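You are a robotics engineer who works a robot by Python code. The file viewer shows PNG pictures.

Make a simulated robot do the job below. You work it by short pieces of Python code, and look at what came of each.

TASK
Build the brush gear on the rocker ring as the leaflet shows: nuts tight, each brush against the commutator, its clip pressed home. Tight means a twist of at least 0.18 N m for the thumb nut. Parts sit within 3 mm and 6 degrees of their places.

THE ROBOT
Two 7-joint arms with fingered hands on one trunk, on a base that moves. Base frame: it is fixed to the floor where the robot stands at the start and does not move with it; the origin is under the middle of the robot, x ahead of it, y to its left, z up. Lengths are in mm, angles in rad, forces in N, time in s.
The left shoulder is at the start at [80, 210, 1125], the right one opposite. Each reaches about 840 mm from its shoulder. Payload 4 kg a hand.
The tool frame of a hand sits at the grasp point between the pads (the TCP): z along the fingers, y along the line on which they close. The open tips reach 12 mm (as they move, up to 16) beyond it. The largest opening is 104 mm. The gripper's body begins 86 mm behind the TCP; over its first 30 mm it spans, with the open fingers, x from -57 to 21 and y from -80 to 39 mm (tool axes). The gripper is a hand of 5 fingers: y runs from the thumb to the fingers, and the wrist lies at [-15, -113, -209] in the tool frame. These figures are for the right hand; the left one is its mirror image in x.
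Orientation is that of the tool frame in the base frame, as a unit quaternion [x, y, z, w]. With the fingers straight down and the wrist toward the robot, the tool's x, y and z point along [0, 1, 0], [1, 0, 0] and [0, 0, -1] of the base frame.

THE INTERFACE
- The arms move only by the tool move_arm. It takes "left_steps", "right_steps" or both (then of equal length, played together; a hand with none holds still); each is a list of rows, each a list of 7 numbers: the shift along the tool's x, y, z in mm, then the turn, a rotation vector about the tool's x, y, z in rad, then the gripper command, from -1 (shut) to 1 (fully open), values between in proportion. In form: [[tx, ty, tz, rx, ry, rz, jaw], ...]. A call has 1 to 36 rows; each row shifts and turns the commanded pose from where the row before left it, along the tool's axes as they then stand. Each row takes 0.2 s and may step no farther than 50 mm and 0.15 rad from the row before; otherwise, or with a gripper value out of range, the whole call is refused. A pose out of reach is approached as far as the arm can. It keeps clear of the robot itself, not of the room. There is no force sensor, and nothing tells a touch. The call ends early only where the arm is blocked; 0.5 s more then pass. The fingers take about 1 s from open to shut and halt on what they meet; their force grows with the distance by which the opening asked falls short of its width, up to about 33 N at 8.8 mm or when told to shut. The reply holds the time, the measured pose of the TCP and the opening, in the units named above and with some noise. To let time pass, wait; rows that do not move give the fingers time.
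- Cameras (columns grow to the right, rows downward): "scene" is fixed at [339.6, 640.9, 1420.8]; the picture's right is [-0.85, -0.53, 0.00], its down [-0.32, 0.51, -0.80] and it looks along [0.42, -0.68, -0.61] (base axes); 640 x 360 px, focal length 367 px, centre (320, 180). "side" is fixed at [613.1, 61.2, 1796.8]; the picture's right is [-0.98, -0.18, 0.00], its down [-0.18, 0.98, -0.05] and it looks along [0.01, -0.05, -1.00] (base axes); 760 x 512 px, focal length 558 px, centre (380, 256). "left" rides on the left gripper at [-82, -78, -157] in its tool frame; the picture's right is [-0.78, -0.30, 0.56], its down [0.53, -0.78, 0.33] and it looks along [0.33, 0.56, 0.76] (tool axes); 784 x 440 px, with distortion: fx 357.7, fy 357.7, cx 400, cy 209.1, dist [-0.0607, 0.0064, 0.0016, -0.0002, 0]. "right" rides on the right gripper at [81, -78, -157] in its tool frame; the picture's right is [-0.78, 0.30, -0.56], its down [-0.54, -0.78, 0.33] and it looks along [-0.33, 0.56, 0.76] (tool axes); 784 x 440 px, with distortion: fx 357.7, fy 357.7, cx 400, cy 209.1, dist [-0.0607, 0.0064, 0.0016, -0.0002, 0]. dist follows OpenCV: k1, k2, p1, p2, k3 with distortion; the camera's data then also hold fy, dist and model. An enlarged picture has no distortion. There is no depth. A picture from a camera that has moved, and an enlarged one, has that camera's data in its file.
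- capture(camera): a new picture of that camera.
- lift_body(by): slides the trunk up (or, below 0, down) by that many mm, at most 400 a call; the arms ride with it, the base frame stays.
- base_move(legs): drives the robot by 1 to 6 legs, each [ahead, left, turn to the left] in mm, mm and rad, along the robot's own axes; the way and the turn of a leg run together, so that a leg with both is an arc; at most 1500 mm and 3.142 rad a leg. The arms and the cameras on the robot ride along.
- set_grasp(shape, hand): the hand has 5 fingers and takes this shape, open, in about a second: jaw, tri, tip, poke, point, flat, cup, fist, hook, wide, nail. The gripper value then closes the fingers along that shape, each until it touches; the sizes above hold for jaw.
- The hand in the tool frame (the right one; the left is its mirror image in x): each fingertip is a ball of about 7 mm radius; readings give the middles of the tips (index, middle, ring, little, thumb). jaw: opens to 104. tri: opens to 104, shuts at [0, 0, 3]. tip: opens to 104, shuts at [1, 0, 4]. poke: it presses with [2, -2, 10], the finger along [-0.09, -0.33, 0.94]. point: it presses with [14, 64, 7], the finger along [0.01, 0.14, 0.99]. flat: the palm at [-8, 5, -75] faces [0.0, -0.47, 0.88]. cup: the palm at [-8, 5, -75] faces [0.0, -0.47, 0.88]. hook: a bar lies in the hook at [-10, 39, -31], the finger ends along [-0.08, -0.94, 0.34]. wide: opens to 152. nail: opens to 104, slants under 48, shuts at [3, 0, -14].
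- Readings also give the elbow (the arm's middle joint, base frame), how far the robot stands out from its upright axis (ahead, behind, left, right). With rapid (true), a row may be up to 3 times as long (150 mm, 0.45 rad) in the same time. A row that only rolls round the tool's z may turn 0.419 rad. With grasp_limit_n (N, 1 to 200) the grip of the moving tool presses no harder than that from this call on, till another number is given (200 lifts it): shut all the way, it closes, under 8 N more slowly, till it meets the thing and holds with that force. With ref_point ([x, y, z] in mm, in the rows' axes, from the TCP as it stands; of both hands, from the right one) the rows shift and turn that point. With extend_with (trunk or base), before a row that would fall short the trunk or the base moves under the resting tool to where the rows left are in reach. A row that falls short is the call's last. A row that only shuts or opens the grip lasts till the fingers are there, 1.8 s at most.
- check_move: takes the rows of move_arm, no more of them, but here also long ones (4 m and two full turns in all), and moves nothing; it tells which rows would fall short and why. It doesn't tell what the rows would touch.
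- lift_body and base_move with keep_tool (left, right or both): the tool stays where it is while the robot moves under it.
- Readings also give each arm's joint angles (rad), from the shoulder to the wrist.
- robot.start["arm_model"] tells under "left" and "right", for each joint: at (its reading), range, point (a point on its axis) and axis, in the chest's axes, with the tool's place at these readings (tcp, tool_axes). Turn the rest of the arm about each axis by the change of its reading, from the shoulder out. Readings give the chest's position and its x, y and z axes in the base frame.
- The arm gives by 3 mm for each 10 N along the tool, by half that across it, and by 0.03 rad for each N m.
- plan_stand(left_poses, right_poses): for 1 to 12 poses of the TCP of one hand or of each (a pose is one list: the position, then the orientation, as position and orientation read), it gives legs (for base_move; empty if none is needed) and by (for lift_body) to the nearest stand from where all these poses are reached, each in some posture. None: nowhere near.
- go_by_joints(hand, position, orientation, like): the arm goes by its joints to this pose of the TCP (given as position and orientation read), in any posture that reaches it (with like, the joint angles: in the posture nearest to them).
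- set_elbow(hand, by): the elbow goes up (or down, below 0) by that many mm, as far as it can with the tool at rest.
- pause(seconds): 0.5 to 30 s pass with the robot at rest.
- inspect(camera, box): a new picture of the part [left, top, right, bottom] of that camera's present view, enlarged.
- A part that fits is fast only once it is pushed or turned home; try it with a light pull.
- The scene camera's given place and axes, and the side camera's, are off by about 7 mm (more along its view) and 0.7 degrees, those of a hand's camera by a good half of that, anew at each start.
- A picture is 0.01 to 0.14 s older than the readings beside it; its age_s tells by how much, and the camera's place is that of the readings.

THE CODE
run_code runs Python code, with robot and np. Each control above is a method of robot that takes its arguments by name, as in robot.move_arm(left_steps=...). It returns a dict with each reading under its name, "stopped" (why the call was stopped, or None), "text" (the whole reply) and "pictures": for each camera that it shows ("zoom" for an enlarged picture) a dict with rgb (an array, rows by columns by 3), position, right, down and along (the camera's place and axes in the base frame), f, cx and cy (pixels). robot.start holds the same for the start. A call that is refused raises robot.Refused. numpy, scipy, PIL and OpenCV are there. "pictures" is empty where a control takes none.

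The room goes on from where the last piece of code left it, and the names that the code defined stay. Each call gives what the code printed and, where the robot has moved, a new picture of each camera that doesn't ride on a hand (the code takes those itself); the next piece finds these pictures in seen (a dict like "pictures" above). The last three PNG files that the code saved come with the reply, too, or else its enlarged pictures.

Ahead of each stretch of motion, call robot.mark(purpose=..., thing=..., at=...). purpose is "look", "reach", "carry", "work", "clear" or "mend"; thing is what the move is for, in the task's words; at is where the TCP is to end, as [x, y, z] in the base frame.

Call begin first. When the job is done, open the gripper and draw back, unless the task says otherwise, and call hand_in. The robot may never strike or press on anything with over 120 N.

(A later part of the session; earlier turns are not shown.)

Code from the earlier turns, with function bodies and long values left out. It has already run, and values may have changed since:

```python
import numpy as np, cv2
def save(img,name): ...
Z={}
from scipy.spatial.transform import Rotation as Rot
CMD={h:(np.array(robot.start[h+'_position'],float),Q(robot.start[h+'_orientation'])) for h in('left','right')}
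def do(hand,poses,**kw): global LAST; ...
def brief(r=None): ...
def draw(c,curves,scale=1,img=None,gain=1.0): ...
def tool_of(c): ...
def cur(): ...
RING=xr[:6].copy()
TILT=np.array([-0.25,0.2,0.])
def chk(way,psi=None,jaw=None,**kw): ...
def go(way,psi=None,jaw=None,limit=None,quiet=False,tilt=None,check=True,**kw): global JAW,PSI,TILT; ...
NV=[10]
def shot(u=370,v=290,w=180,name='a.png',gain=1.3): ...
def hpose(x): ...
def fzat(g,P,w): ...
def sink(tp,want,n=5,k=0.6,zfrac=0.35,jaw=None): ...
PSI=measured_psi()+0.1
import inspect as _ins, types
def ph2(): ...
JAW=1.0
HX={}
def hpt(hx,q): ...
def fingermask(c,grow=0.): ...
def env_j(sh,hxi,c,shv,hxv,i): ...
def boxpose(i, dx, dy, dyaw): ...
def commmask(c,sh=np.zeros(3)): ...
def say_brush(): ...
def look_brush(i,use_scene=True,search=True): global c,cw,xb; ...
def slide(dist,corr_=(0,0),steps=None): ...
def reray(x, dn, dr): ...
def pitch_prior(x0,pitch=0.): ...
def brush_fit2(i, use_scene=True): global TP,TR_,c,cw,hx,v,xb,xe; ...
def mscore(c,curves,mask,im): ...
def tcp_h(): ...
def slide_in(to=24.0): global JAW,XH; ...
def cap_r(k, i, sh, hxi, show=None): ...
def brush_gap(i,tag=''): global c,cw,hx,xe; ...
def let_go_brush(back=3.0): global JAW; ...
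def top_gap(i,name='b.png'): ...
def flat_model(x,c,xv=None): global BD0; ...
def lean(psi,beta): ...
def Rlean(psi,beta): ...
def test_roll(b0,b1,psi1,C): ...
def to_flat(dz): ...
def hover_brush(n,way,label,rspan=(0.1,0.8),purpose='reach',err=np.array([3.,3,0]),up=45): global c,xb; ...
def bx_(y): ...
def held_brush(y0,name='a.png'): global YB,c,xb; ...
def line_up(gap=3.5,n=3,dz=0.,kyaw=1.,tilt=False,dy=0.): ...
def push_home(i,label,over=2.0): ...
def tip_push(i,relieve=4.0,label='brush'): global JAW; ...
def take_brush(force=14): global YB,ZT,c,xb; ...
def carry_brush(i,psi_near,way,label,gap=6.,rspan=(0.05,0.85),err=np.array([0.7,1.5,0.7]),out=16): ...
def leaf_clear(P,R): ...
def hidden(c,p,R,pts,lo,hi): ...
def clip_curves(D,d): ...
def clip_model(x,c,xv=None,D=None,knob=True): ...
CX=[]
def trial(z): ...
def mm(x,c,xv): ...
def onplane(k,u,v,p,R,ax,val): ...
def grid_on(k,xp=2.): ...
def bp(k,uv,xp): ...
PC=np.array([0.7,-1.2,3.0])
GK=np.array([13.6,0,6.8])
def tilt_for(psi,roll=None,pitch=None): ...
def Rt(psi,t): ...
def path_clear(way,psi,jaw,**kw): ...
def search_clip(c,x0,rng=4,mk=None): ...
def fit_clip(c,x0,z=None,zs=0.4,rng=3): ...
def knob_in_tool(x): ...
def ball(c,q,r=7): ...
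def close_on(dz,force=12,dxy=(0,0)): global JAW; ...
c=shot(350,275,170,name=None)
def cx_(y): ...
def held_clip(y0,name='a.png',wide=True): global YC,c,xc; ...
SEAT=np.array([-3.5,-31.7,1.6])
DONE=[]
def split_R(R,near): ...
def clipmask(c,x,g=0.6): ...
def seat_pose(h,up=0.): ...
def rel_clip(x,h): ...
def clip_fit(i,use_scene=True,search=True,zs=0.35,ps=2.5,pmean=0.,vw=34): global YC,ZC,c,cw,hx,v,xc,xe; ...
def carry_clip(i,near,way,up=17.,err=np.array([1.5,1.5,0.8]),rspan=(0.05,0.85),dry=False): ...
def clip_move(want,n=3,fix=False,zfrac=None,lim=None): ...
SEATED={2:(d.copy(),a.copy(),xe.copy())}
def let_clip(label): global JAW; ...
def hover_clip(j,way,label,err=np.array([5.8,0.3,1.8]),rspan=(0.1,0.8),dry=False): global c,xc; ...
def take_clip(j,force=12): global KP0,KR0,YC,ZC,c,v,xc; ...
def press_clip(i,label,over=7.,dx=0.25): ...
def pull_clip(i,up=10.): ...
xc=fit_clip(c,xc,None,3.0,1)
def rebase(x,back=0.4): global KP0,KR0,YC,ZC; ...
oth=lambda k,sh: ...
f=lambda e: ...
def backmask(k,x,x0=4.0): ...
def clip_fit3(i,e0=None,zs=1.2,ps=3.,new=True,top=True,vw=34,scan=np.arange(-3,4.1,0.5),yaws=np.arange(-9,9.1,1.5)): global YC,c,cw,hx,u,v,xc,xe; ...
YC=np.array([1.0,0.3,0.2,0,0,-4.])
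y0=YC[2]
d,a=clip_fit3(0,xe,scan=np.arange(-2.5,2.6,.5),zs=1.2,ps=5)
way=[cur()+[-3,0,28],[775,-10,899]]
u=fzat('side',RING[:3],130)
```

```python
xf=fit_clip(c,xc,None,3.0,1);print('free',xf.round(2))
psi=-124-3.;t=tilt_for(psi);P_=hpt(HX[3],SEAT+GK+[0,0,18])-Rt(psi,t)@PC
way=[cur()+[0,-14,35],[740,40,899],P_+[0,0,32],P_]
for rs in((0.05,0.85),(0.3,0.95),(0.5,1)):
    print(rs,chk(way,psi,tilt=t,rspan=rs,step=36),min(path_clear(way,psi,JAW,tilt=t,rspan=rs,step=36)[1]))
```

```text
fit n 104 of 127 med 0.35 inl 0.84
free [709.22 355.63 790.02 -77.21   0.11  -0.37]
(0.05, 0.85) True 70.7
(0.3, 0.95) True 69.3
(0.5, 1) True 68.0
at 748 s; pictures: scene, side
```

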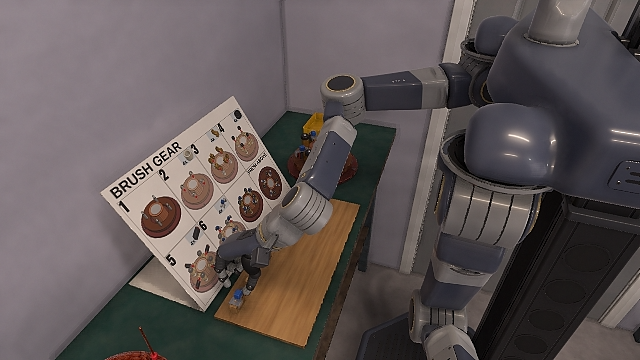

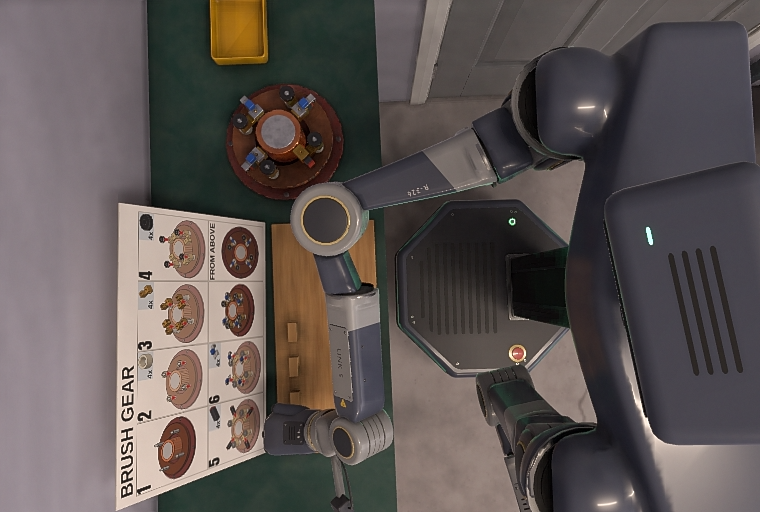

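```python
xc=xf.copy();xc[2]+=0.3
sink(knob_in_tool(xc),PC+[0,0.7,0.4],k=0.0,n=5)
c=shot(350,275,170,name=None);xa=fit_clip(c,xc,790.9,0.15);xc=fit_clip(c,xa,None,3.0,1);tp=(knob_in_tool(xa)+knob_in_tool(xc))/2;print('knob point in tool',knob_in_tool(xa).round(2),knob_in_tool(xc).round(2))
e=tp-(PC+[0,0.7,0.2]);dw=CMD['right'][1]@e;assert np.abs(e).max()<2.5
if abs(e[0])<0.8 and abs(e[1])<1.5: dw[:2]=0
if abs(dw[2])<0.6: dw[2]=0
print(dw)
close_on(-dw[2],12,dw[:2])
c=shot(350,275,170,name=None);xc=fit_clip(c,xc,None,3.0,rng=2.5);print(xc.round(2),'knob point in tool',knob_in_tool(xc).round(2))
rebase(xc,0.)
save(draw(c,clip_model(xc,c),gain=1.3,scale=1.2),'a.png');v=fzat('scene',hpt(CX[3],GK),38);save(draw(v,[],gain=1.5,scale=1.3),'b.png')
```

```text
t 749.6 P [714.5 342.6 801.3] err [9.5 3.1 1.7] rot err deg [ 0.24  0.29 -0.9 ] w 27.2 tips [1.2, 21.0, 4.1] [0.0, -22.5, 2.9] elbow [686.2, -15.5, 1066.0] q [-0.44  1.36 -1.73  1.12  0.69 -1.28  1.86]
fit n 123 of 126 med 0.48 inl 0.74
fit n 123 of 126 med 0.4 inl 0.79
knob point in tool [ 0.47 -1.6   4.51] [ 0.42 -1.56  4.62]
[ 0.          0.         -1.46181616]
t 751.8 P [714.9 341.  801.5] err [9.9 1.5 3.3] rot err deg [ 0.24  0.29 -0.9 ] w 9.7 tips [2.8, 9.2, 4.7] [0.4, -11.4, 2.0] elbow [686.1, -15.5, 1063.1] q [-0.44  1.36 -1.73  1.13  0.68 -1.28  1.87]
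fit n 79 of 126 med 0.26 inl 0.89
[707.63 357.65 791.64 -73.01  -0.5   -0.15] knob point in tool [ 2.58 -1.32  2.72]
at 752 s; pictures: scene, side, a.png, b.png
```

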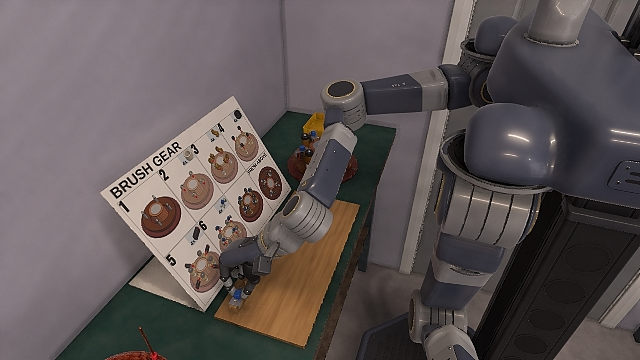

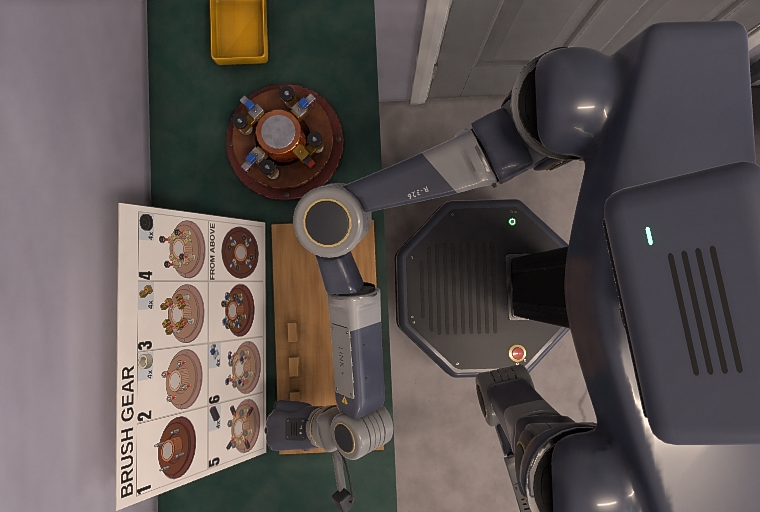

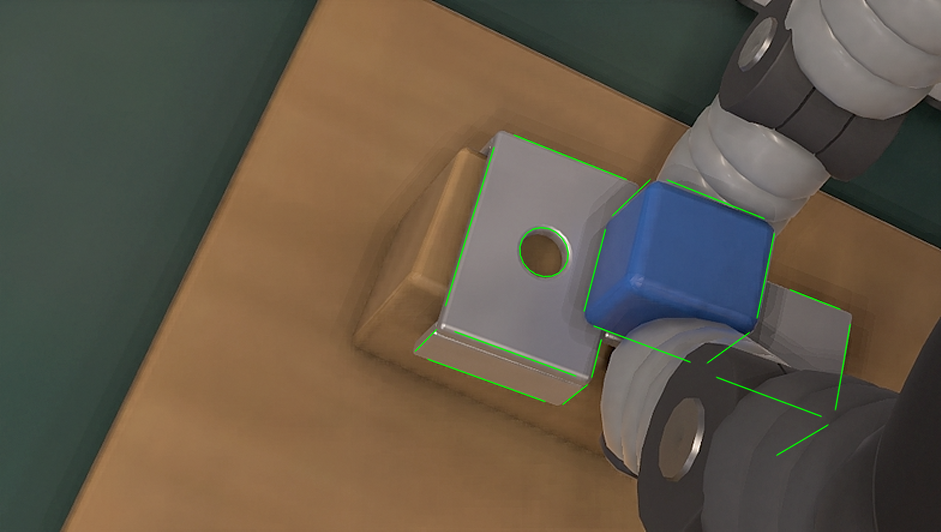

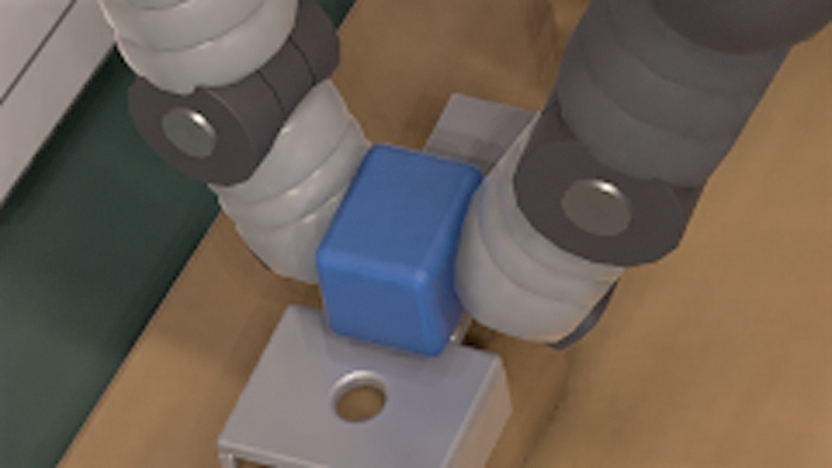

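```python
robot.mark(purpose='carry',thing='fourth clip onto its brush box',at=[777,-138,842])
go([cur()+[0,0,22]],minn=4,quiet=True)
held_clip(np.zeros(6))
assert np.abs(YC[:3]).max()<1.5 and np.abs(YC[3:]).max()<4
way=[cur()+[0,-14,35],[742,40,899]]
carry_clip(3,-124,way,up=18.5,err=np.array([1.5,1.,1.]),dry=True,rspan=(0.1,0.9))
carry_clip(3,-124,way,up=18.5,err=np.array([1.5,1.,1.]),rspan=(0.1,0.9))
d,a=clip_fit3(3,top=False)
```

```text
fit n 83 of 126 med 0.25 inl 0.89
held [ 0.33 -0.21  0.1  -0.19  0.79  0.45] pose [709.19 357.36 813.34 -72.45   0.1    0.18]
[ 773.89661735 -137.3824208   858.2908408 ] -129.6538274103677 [-9.44378154 -5.26034013] True 72.2
t 761.2 P [ 776.1 -137.7  859.6] err [ 2.2 -0.3  1.3] rot err deg [-0.08 -0.03 -0.89] w 9.4 tips [2.8, 9.2, 4.7] [2.5, -11.8, 2.0] elbow [536.2, 91.9, 1029.5] q [-0.95  1.26  1.47  1.46 -1.98 -1.76  1.96]
fit n 430 of 1080 med 0.4 inl 0.8
YC [ 1.9  -0.47 -0.66  0.19  1.52 -3.96] env [-0.66  1.69  0.18 -1.3   0.2   0.15 -0.15  0.02 -0.12  0.    0.    0.  ]
clip from seat [-2.29  3.39 19.99] roll pitch yaw [ 0.6  0.9 -5.3]
at 761 s; pictures: scene, side, a.png, b.png, c.png
```

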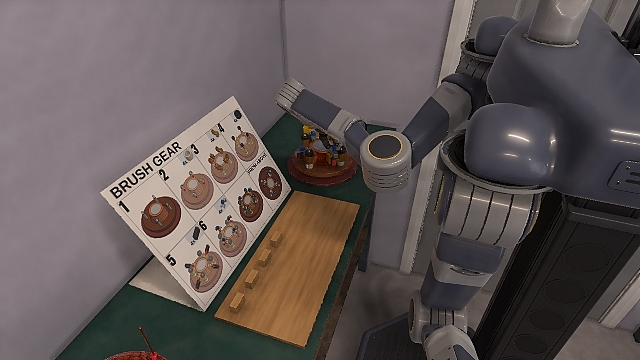

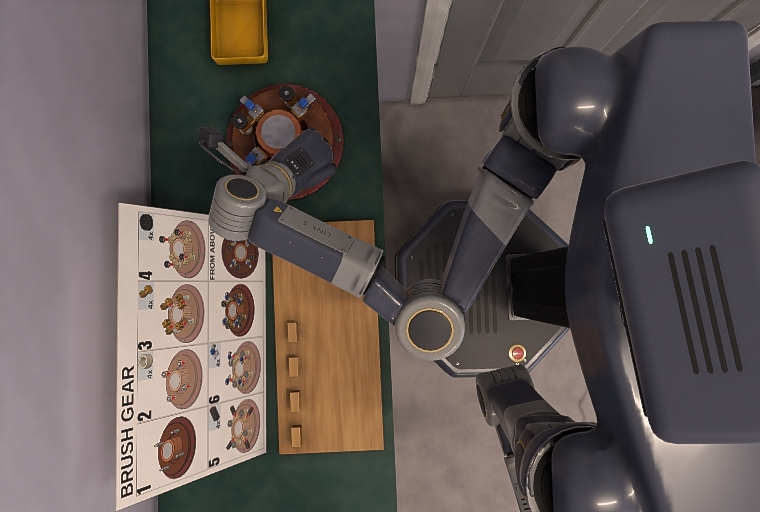

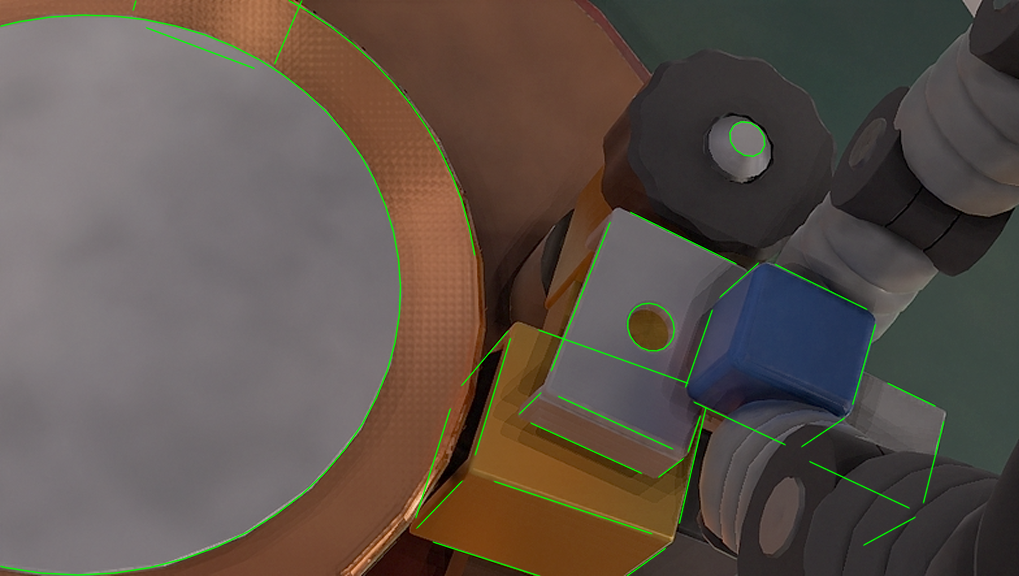

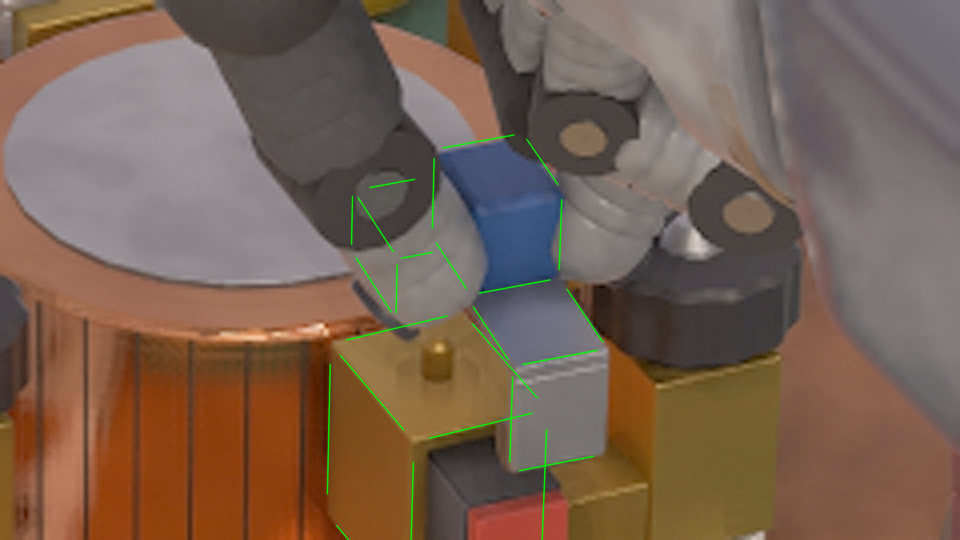

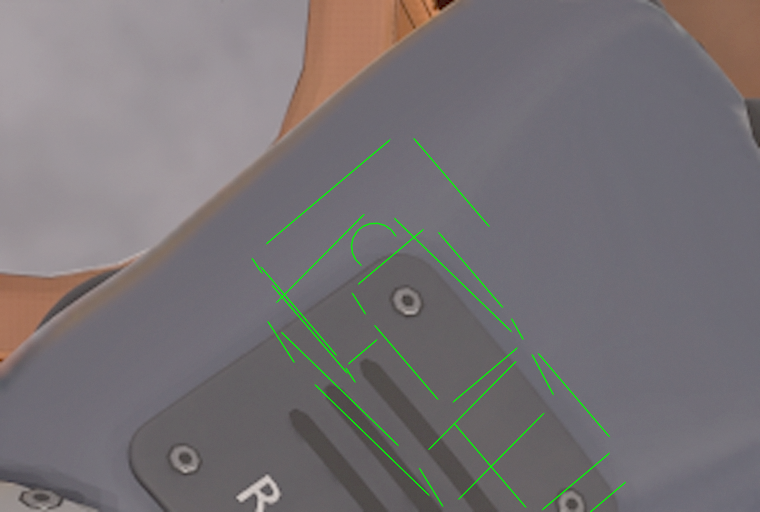

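```python
clip_move([1.2,0.,11.8],n=5,fix=(0.5,0.8,0.95),zfrac=0.35)
d,a=clip_fit3(3,xe,top=False,scan=np.arange(-1.5,1.6,.5),zs=0.8)
save(draw(fzat('scene',hpt(HX[3],[15,-31.7,0]),24),[],gain=1.7,scale=1.5),'c.png')
```

```text
t 762.4 P [ 773.9 -134.   852.3] err [1.8 0.1 2. ] rot err deg [-0.17 -0.23 -0.95] w 9.4 tips [2.8, 9.2, 4.7] [2.5, -11.8, 2.0] elbow [525.6, 93.5, 1029.3] q [-0.99  1.25  1.5   1.48 -1.98 -1.72  1.91]
fit n 378 of 1113 med 0.46 inl 0.81
YC [ 1.87 -0.49 -0.48  0.74  1.25 -3.95] env [-0.47  1.35  0.3  -0.64  0.01 -0.3   0.01 -0.04  0.05  0.    0.    0.  ]
clip from seat [ 0.35  0.07 11.9 ] roll pitch yaw [ 1.4 -0.4 -0.1]
at 762 s; pictures: scene, side, a.png, b.png, c.png
```

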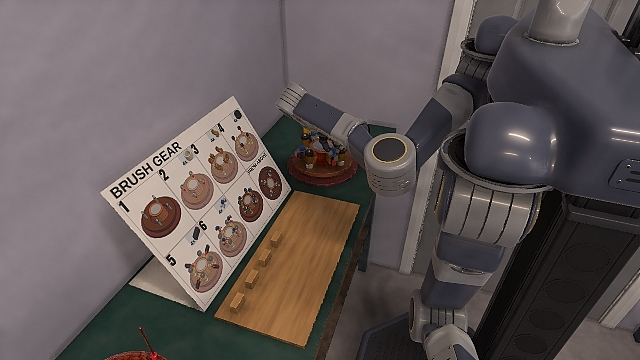

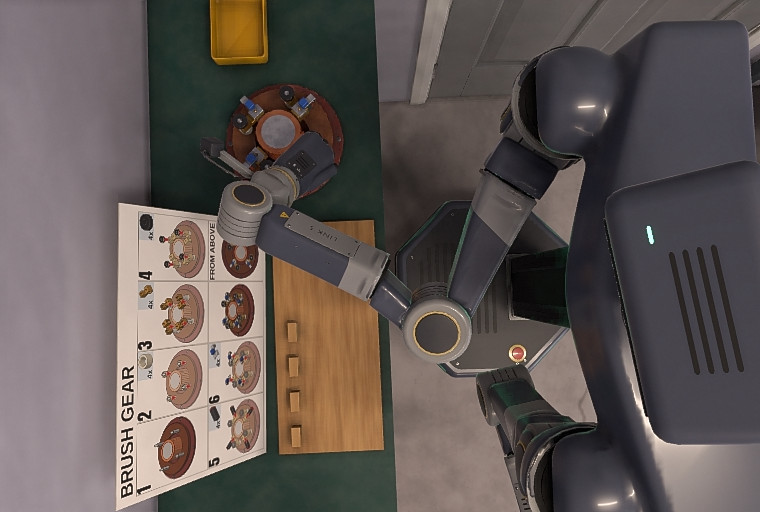

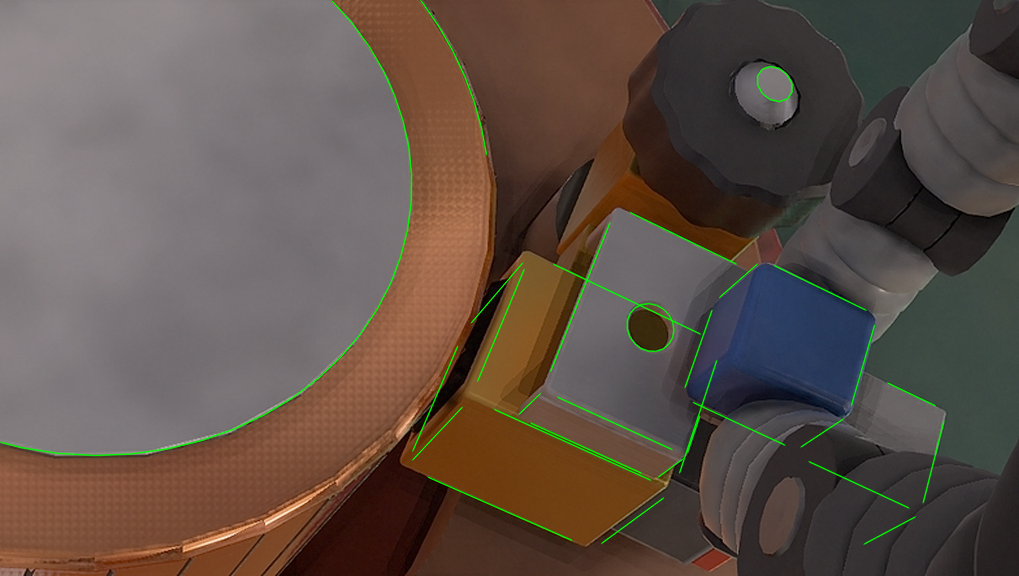

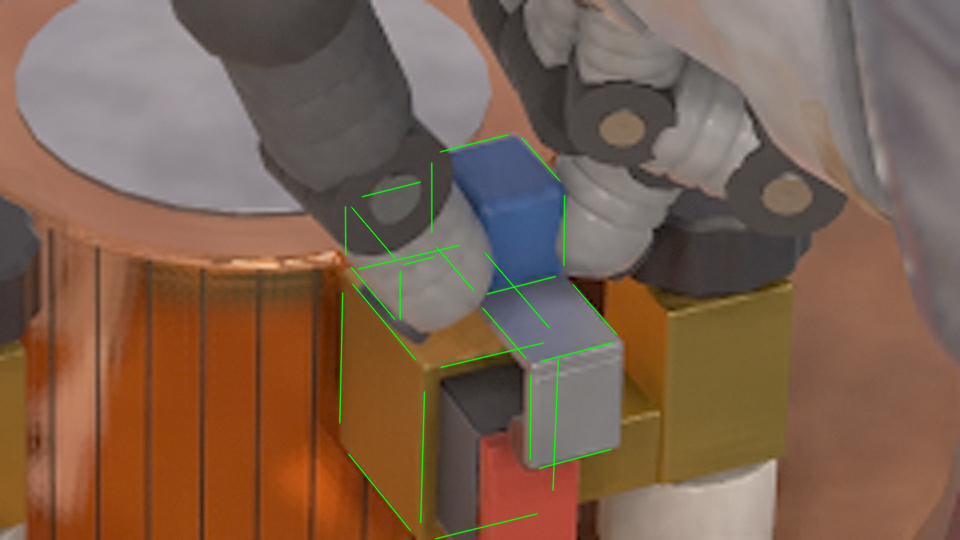

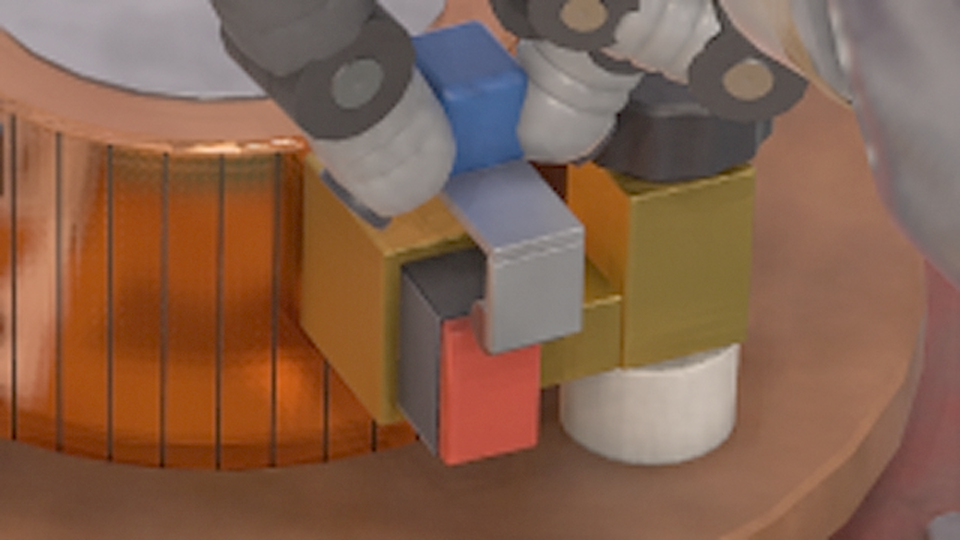

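```python
src=_ins.getsource(clip_fit3).replace("def clip_fit3(i,","def clip_fit4(i,").replace("np.r_[y0,e[:3],np.zeros(9)]","np.r_[y0,e[:3],-1.4,0.1,np.zeros(7)]").replace("3,3,2,.6,.45,.8]","3,3,2,.25,.35,.8]")
exec(src)
d,a=clip_fit4(3,xe,top=False,scan=np.arange(-1.5,1.6,.5),zs=0.8,new=False)
save(draw(fzat('scene',hpt(HX[3],[15,-31.7,0]),24),[],gain=1.7,scale=1.0),'c.png')
```

```text
fit n 414 of 1113 med 0.44 inl 0.8
YC [ 2.01 -0.64 -0.75  0.72  1.23 -4.05] env [-0.46  1.33  0.24 -1.47  0.01 -0.79 -0.28 -0.03 -0.19  0.    0.    0.  ]
clip from seat [ 1.1  -0.07 12.22] roll pitch yaw [ 1.4 -0.4  0.3]
at 762 s; pictures: a.png, b.png, c.png
```

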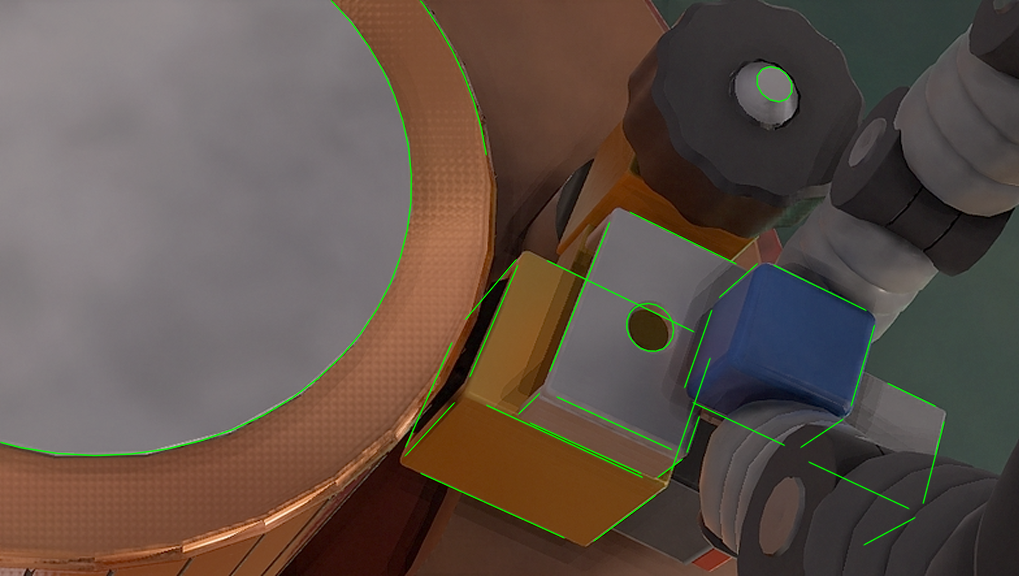

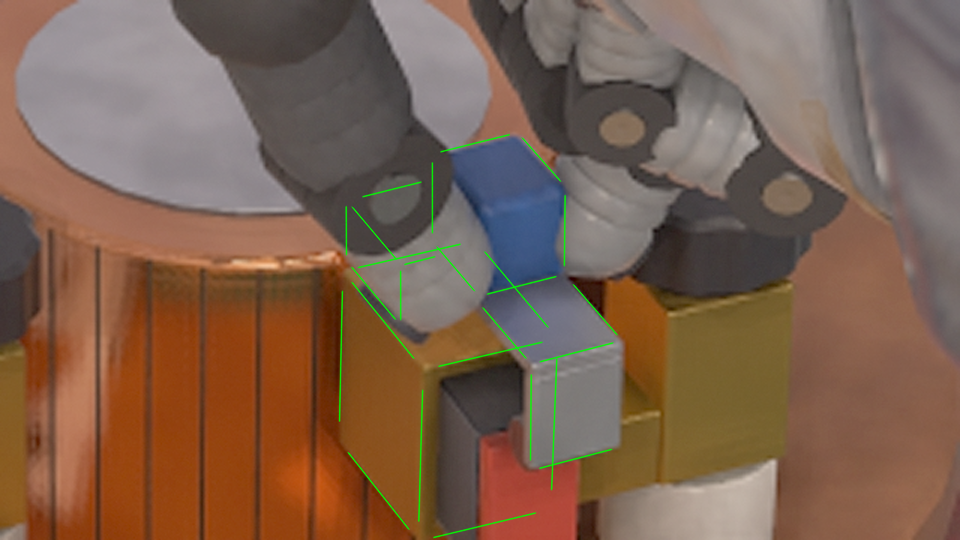

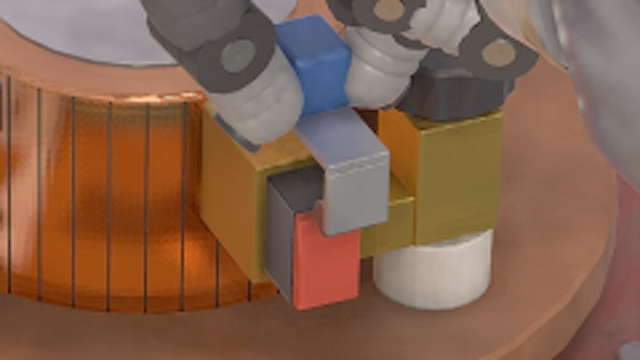

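```python
clip_move([0.9,-0.2,5.4],n=4,zfrac=0.3)
d,a=clip_fit4(3,xe,top=False,scan=np.arange(-1.5,1.6,.5),zs=0.8)
save(draw(fzat('scene',hpt(HX[3],[15,-31.7,0]),24),[],gain=1.7,scale=1.0),'c.png')
```

```text
t 763.5 P [ 773.3 -133.   845.4] err [1.  1.1 1.9] rot err deg [-0.16 -0.23 -1.06] w 9.4 tips [2.8, 9.2, 4.7] [2.5, -11.8, 2.0] elbow [526.1, 92.5, 1027.3] q [-0.99  1.24  1.5   1.48 -1.96 -1.71  1.92]
fit n 393 of 1113 med 0.42 inl 0.83
YC [ 1.83 -0.42 -0.42  0.63  1.74 -4.13] env [ 0.02  1.75  0.79 -1.48  0.   -0.76 -0.32 -0.07 -0.15  0.    0.    0.  ]
clip from seat [ 1.15 -0.06  5.43] roll pitch yaw [1.2 0.1 0.1]
at 764 s; pictures: scene, side, a.png, b.png, c.png
```

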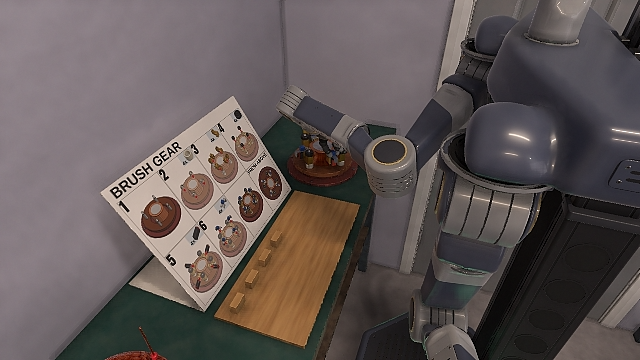

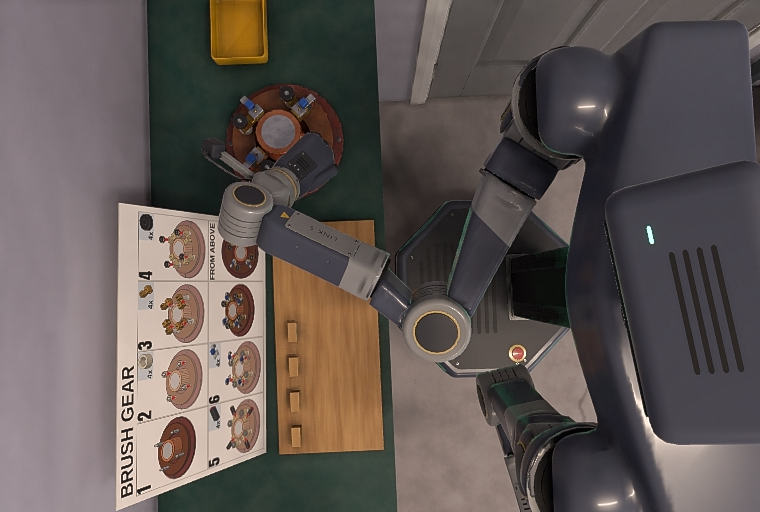

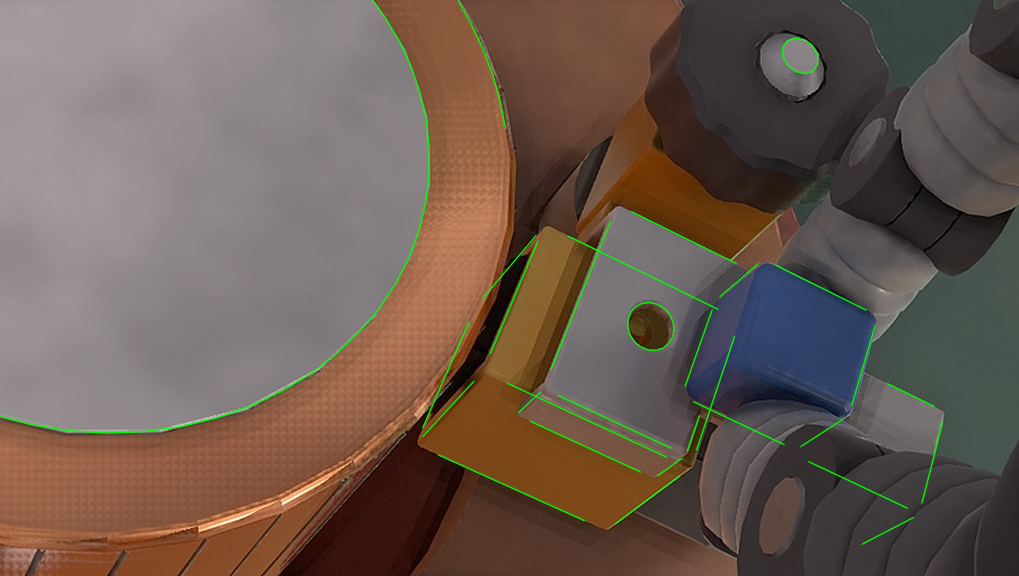

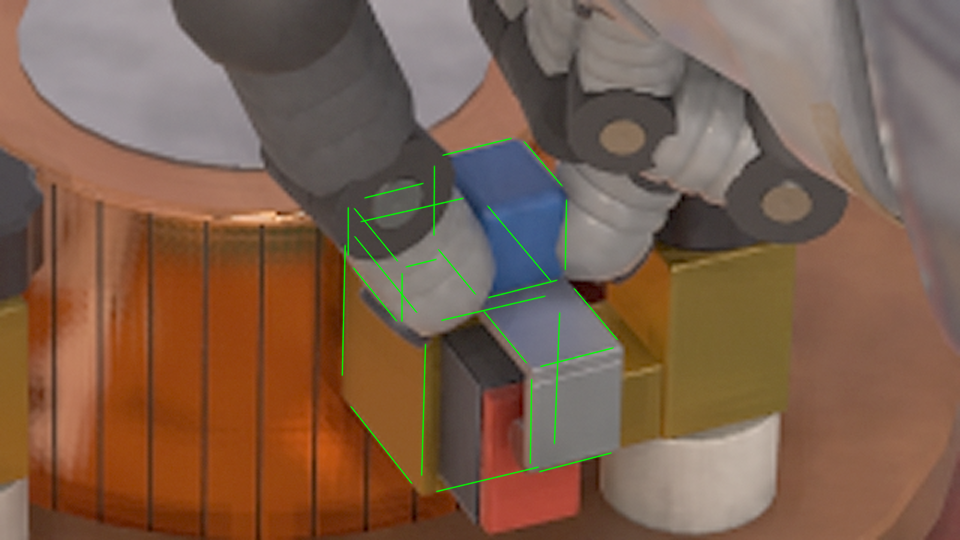

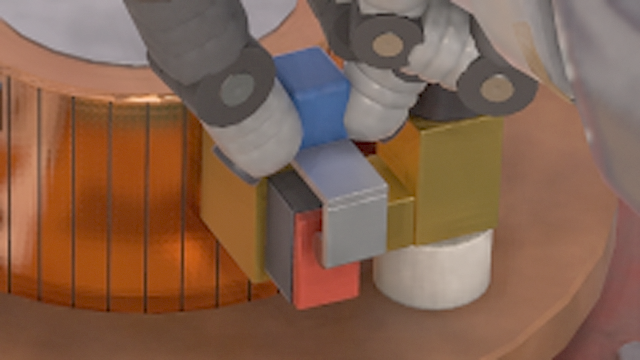

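```python
clip_move([0.0,-0.05,3.0],n=3,zfrac=0.15)
d,a=clip_fit4(3,xe,top=False,scan=np.arange(-1.5,1.6,.5),zs=0.8)
save(draw(fzat('scene',hpt(HX[3],[15,-31.7,0]),24),[],gain=1.7,scale=1.0),'c.png')
```

```text
t 764.3 P [ 774.9 -134.5  844.8] err [1.7 0.3 3.7] rot err deg [-0.04 -0.28 -1.16] w 9.5 tips [2.8, 9.2, 4.7] [2.5, -11.8, 2.0] elbow [526.7, 91.5, 1024.8] q [-0.99  1.23  1.5   1.47 -1.96 -1.71  1.92]
fit n 391 of 1113 med 0.44 inl 0.83
YC [ 1.58 -0.46 -1.07  0.95  0.8  -3.51] env [-0.65  2.79  0.01 -1.48 -0.04 -0.72 -0.27 -0.09 -0.1   0.    0.    0.  ]
clip from seat [0.66 0.16 4.86] roll pitch yaw [ 1.5 -0.7  0.7]
at 764 s; pictures: scene, side, a.png, b.png, c.png
```

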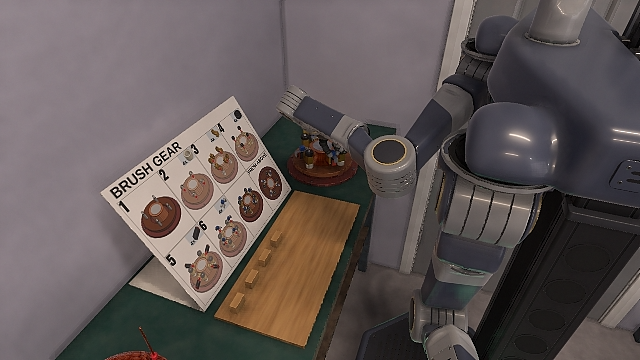

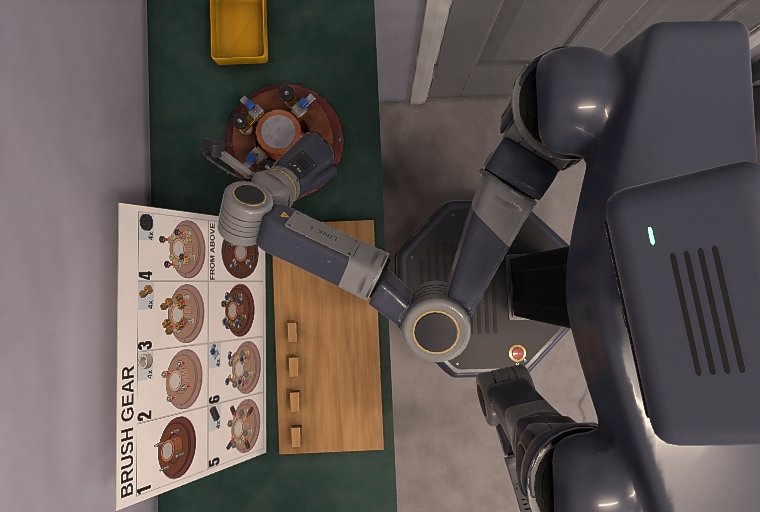

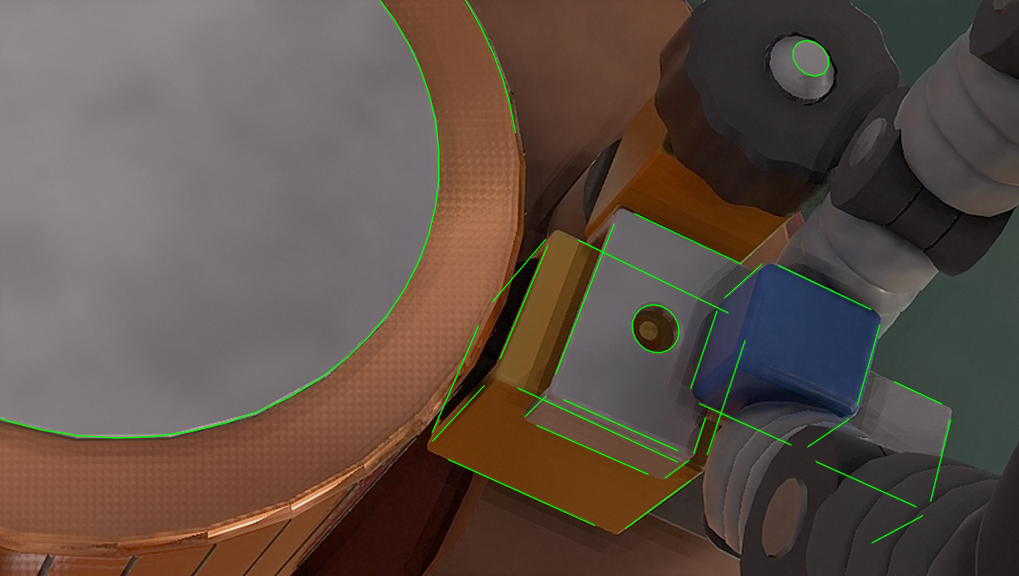

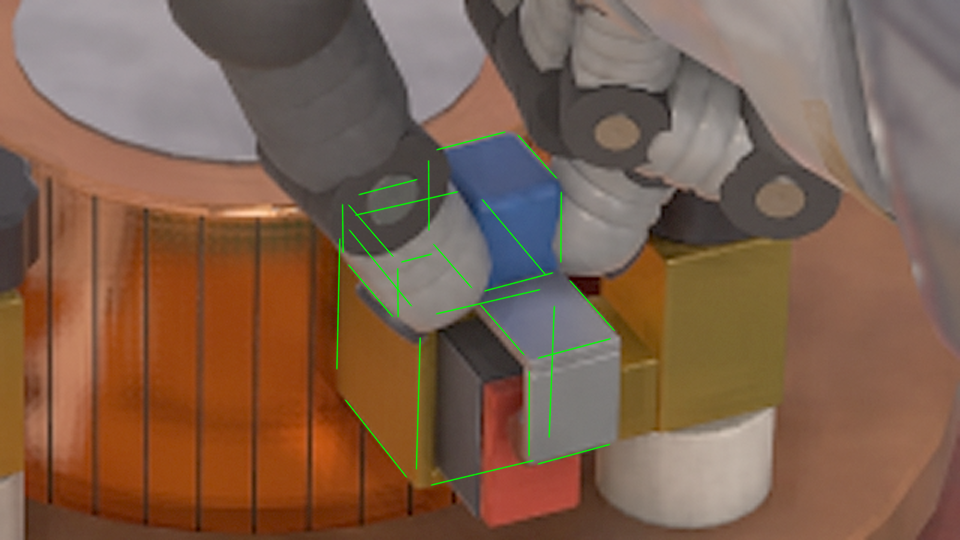

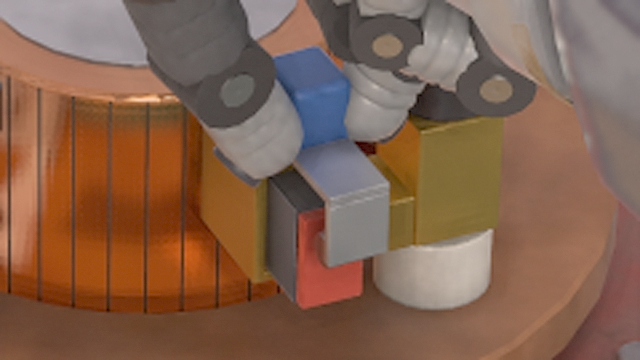

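```python
def clip_rows(steps,limit=None):
    # steps: (dx,dy,dz,pitch) from the present commanded pose, in the box's axes, turning about the clip's hole
    global TILT,PSI
    P,_=tool_of(Z['r%d'%NV[0]]);ph,Rh=hpose(hx);p0,R0=CMD['right'];arm=P-xc[:3];ps=[]
    for dx,dy,dz,pt in steps:
        dR=Rot.from_rotvec(np.radians(pt)*Rh[:,1]).as_matrix();ps.append((p0+Rh@[dx,dy,dz]+(dR-np.eye(3))@arm,dR@R0,JAW))
    do('right',ps,**({'grasp_limit_n':limit} if limit else {}));PSI,t=split_R(ps[-1][1],PSI);TILT=np.r_[t,0];brief()
clip_rows([(0,0,1.6,-0.8),(-0.2,-0.1,2.3,-2.0),(-0.4,-0.15,2.0,-2.0),(-0.4,-0.15,0.6,-2.0),(-0.4,-0.15,-0.8,-2.0)])
d,a=clip_fit4(3,xe,top=False,scan=np.arange(-1.5,1.6,.5),zs=0.8)
save(draw(fzat('scene',hpt(HX[3],[15,-31.7,0]),24),[],gain=1.7,scale=1.0),'c.png')
```

```text
t 765.4 P [ 777.2 -135.   842.4] err [3.3 0.  1.5] rot err deg [ 0.24  0.07 -0.86] w 9.4 tips [2.8, 9.2, 4.7] [3.3, -11.7, 1.3] elbow [535.7, 88.7, 1028.1] q [-0.96  1.24  1.51  1.45 -1.96 -1.72  1.89]
fit n 387 of 1080 med 0.46 inl 0.8
YC [ 2.   -0.48 -0.87  0.65 -0.57 -5.12] env [-0.7   1.03  0.31 -1.55 -0.06 -0.2  -0.39 -0.16 -0.09  0.    0.    0.  ]
clip from seat [-0.41 -0.52  1.53] roll pitch yaw [ 1.2 -4.4 -1.3]
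at 765 s; pictures: scene, side, a.png, b.png, c.png
```

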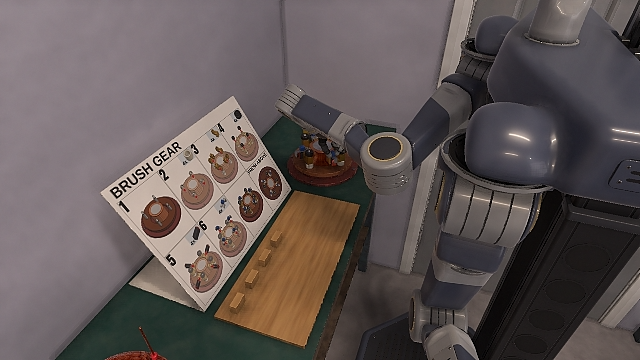

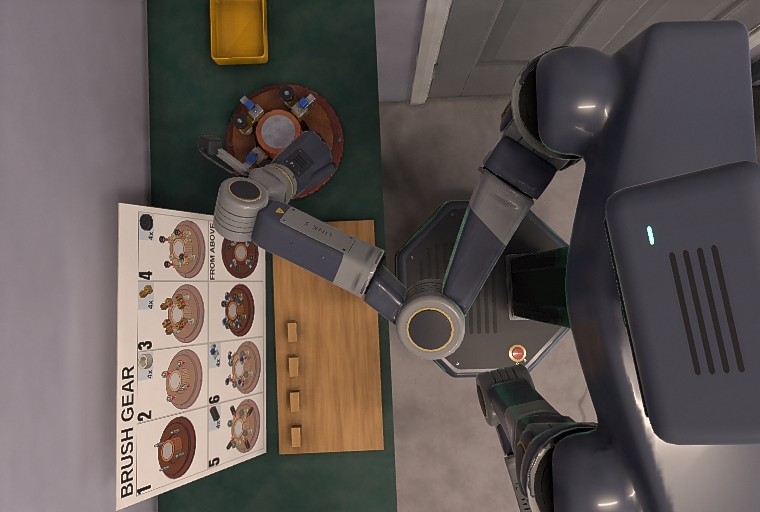

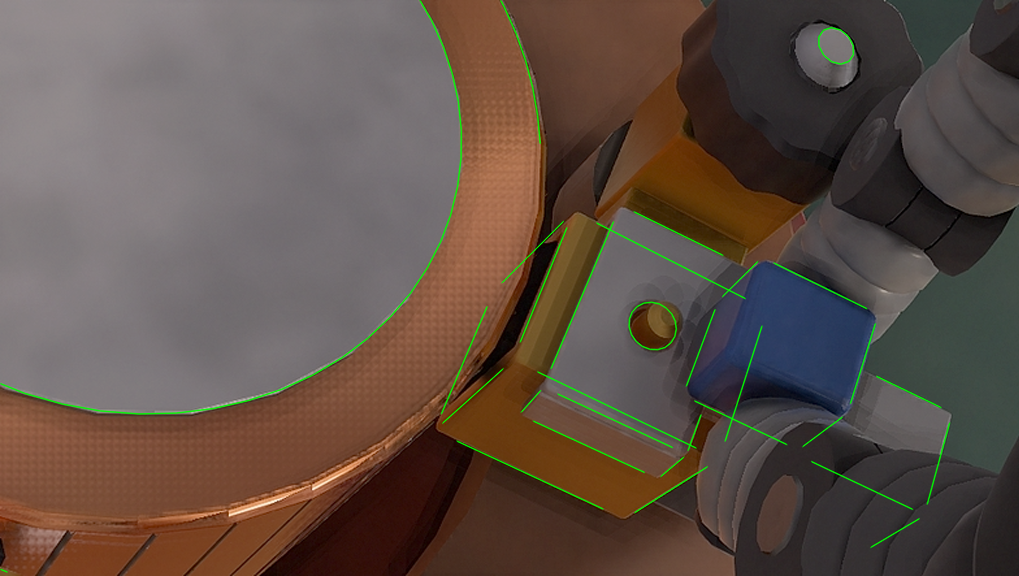

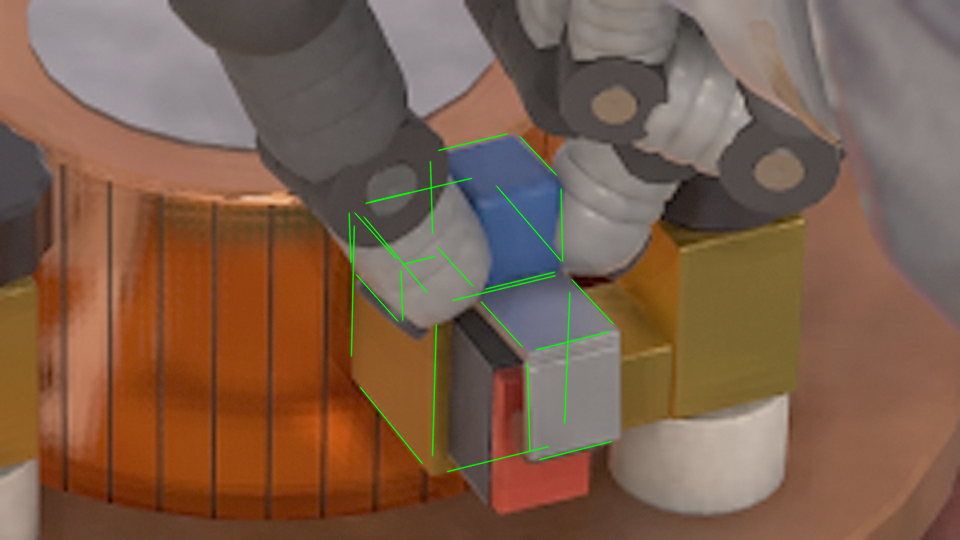

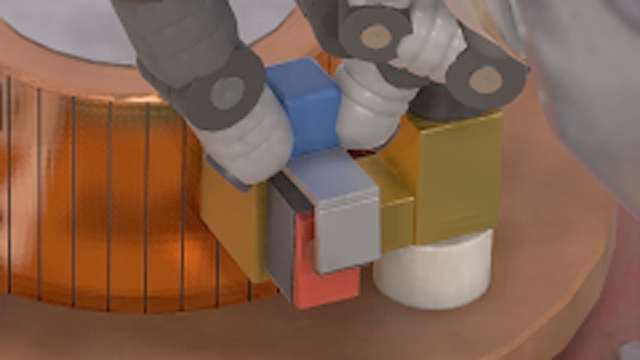

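```python
robot.mark(purpose='work',thing='press fourth clip home',at=(cur()-[0,0,1.8]).round(1).tolist())
clip_rows([(0.4,0.2,-0.2,1.8),(0.8,0.4,-0.8,3.6),(0.9,0.4,-3.0,4.0),(0.9,0.4,-5.5,4.0),(0.9,0.4,-7.8,4.0),(0.9,0.4,-7.8,4.0)],limit=20)
YC[2]-=1;YC[5]+=0.8
d,a=clip_fit4(3,xe,top=False,scan=np.arange(-2,2.1,.5),zs=1.2,ps=5)
save(draw(fzat('scene',hpt(HX[3],[15,-31.7,0]),24),[],gain=1.7,scale=1.0),'c.png')
```

```text
t 766.7 P [ 775.6 -134.3  839.2] err [3.2 0.2 7.4] rot err deg [-0.18 -0.26 -0.8 ] w 7.7 tips [2.3, 9.3, 3.6] [3.3, -11.7, 1.3] elbow [518.4, 91.9, 1017.7] q [-1.01  1.2   1.5   1.48 -1.94 -1.7   1.96]
fit n 379 of 1128 med 0.35 inl 0.82
YC [ 1.95 -0.2  -1.79 -0.01 -1.23 -6.98] env [-0.93  1.68 -0.72 -1.46 -0.05 -0.34 -0.36 -0.11 -0.13  0.    0.    0.  ]
clip from seat [ 0.67 -0.1   0.55] roll pitch yaw [ 0.8 -0.8 -3. ]
at 767 s; pictures: scene, side, a.png, b.png, c.png
```

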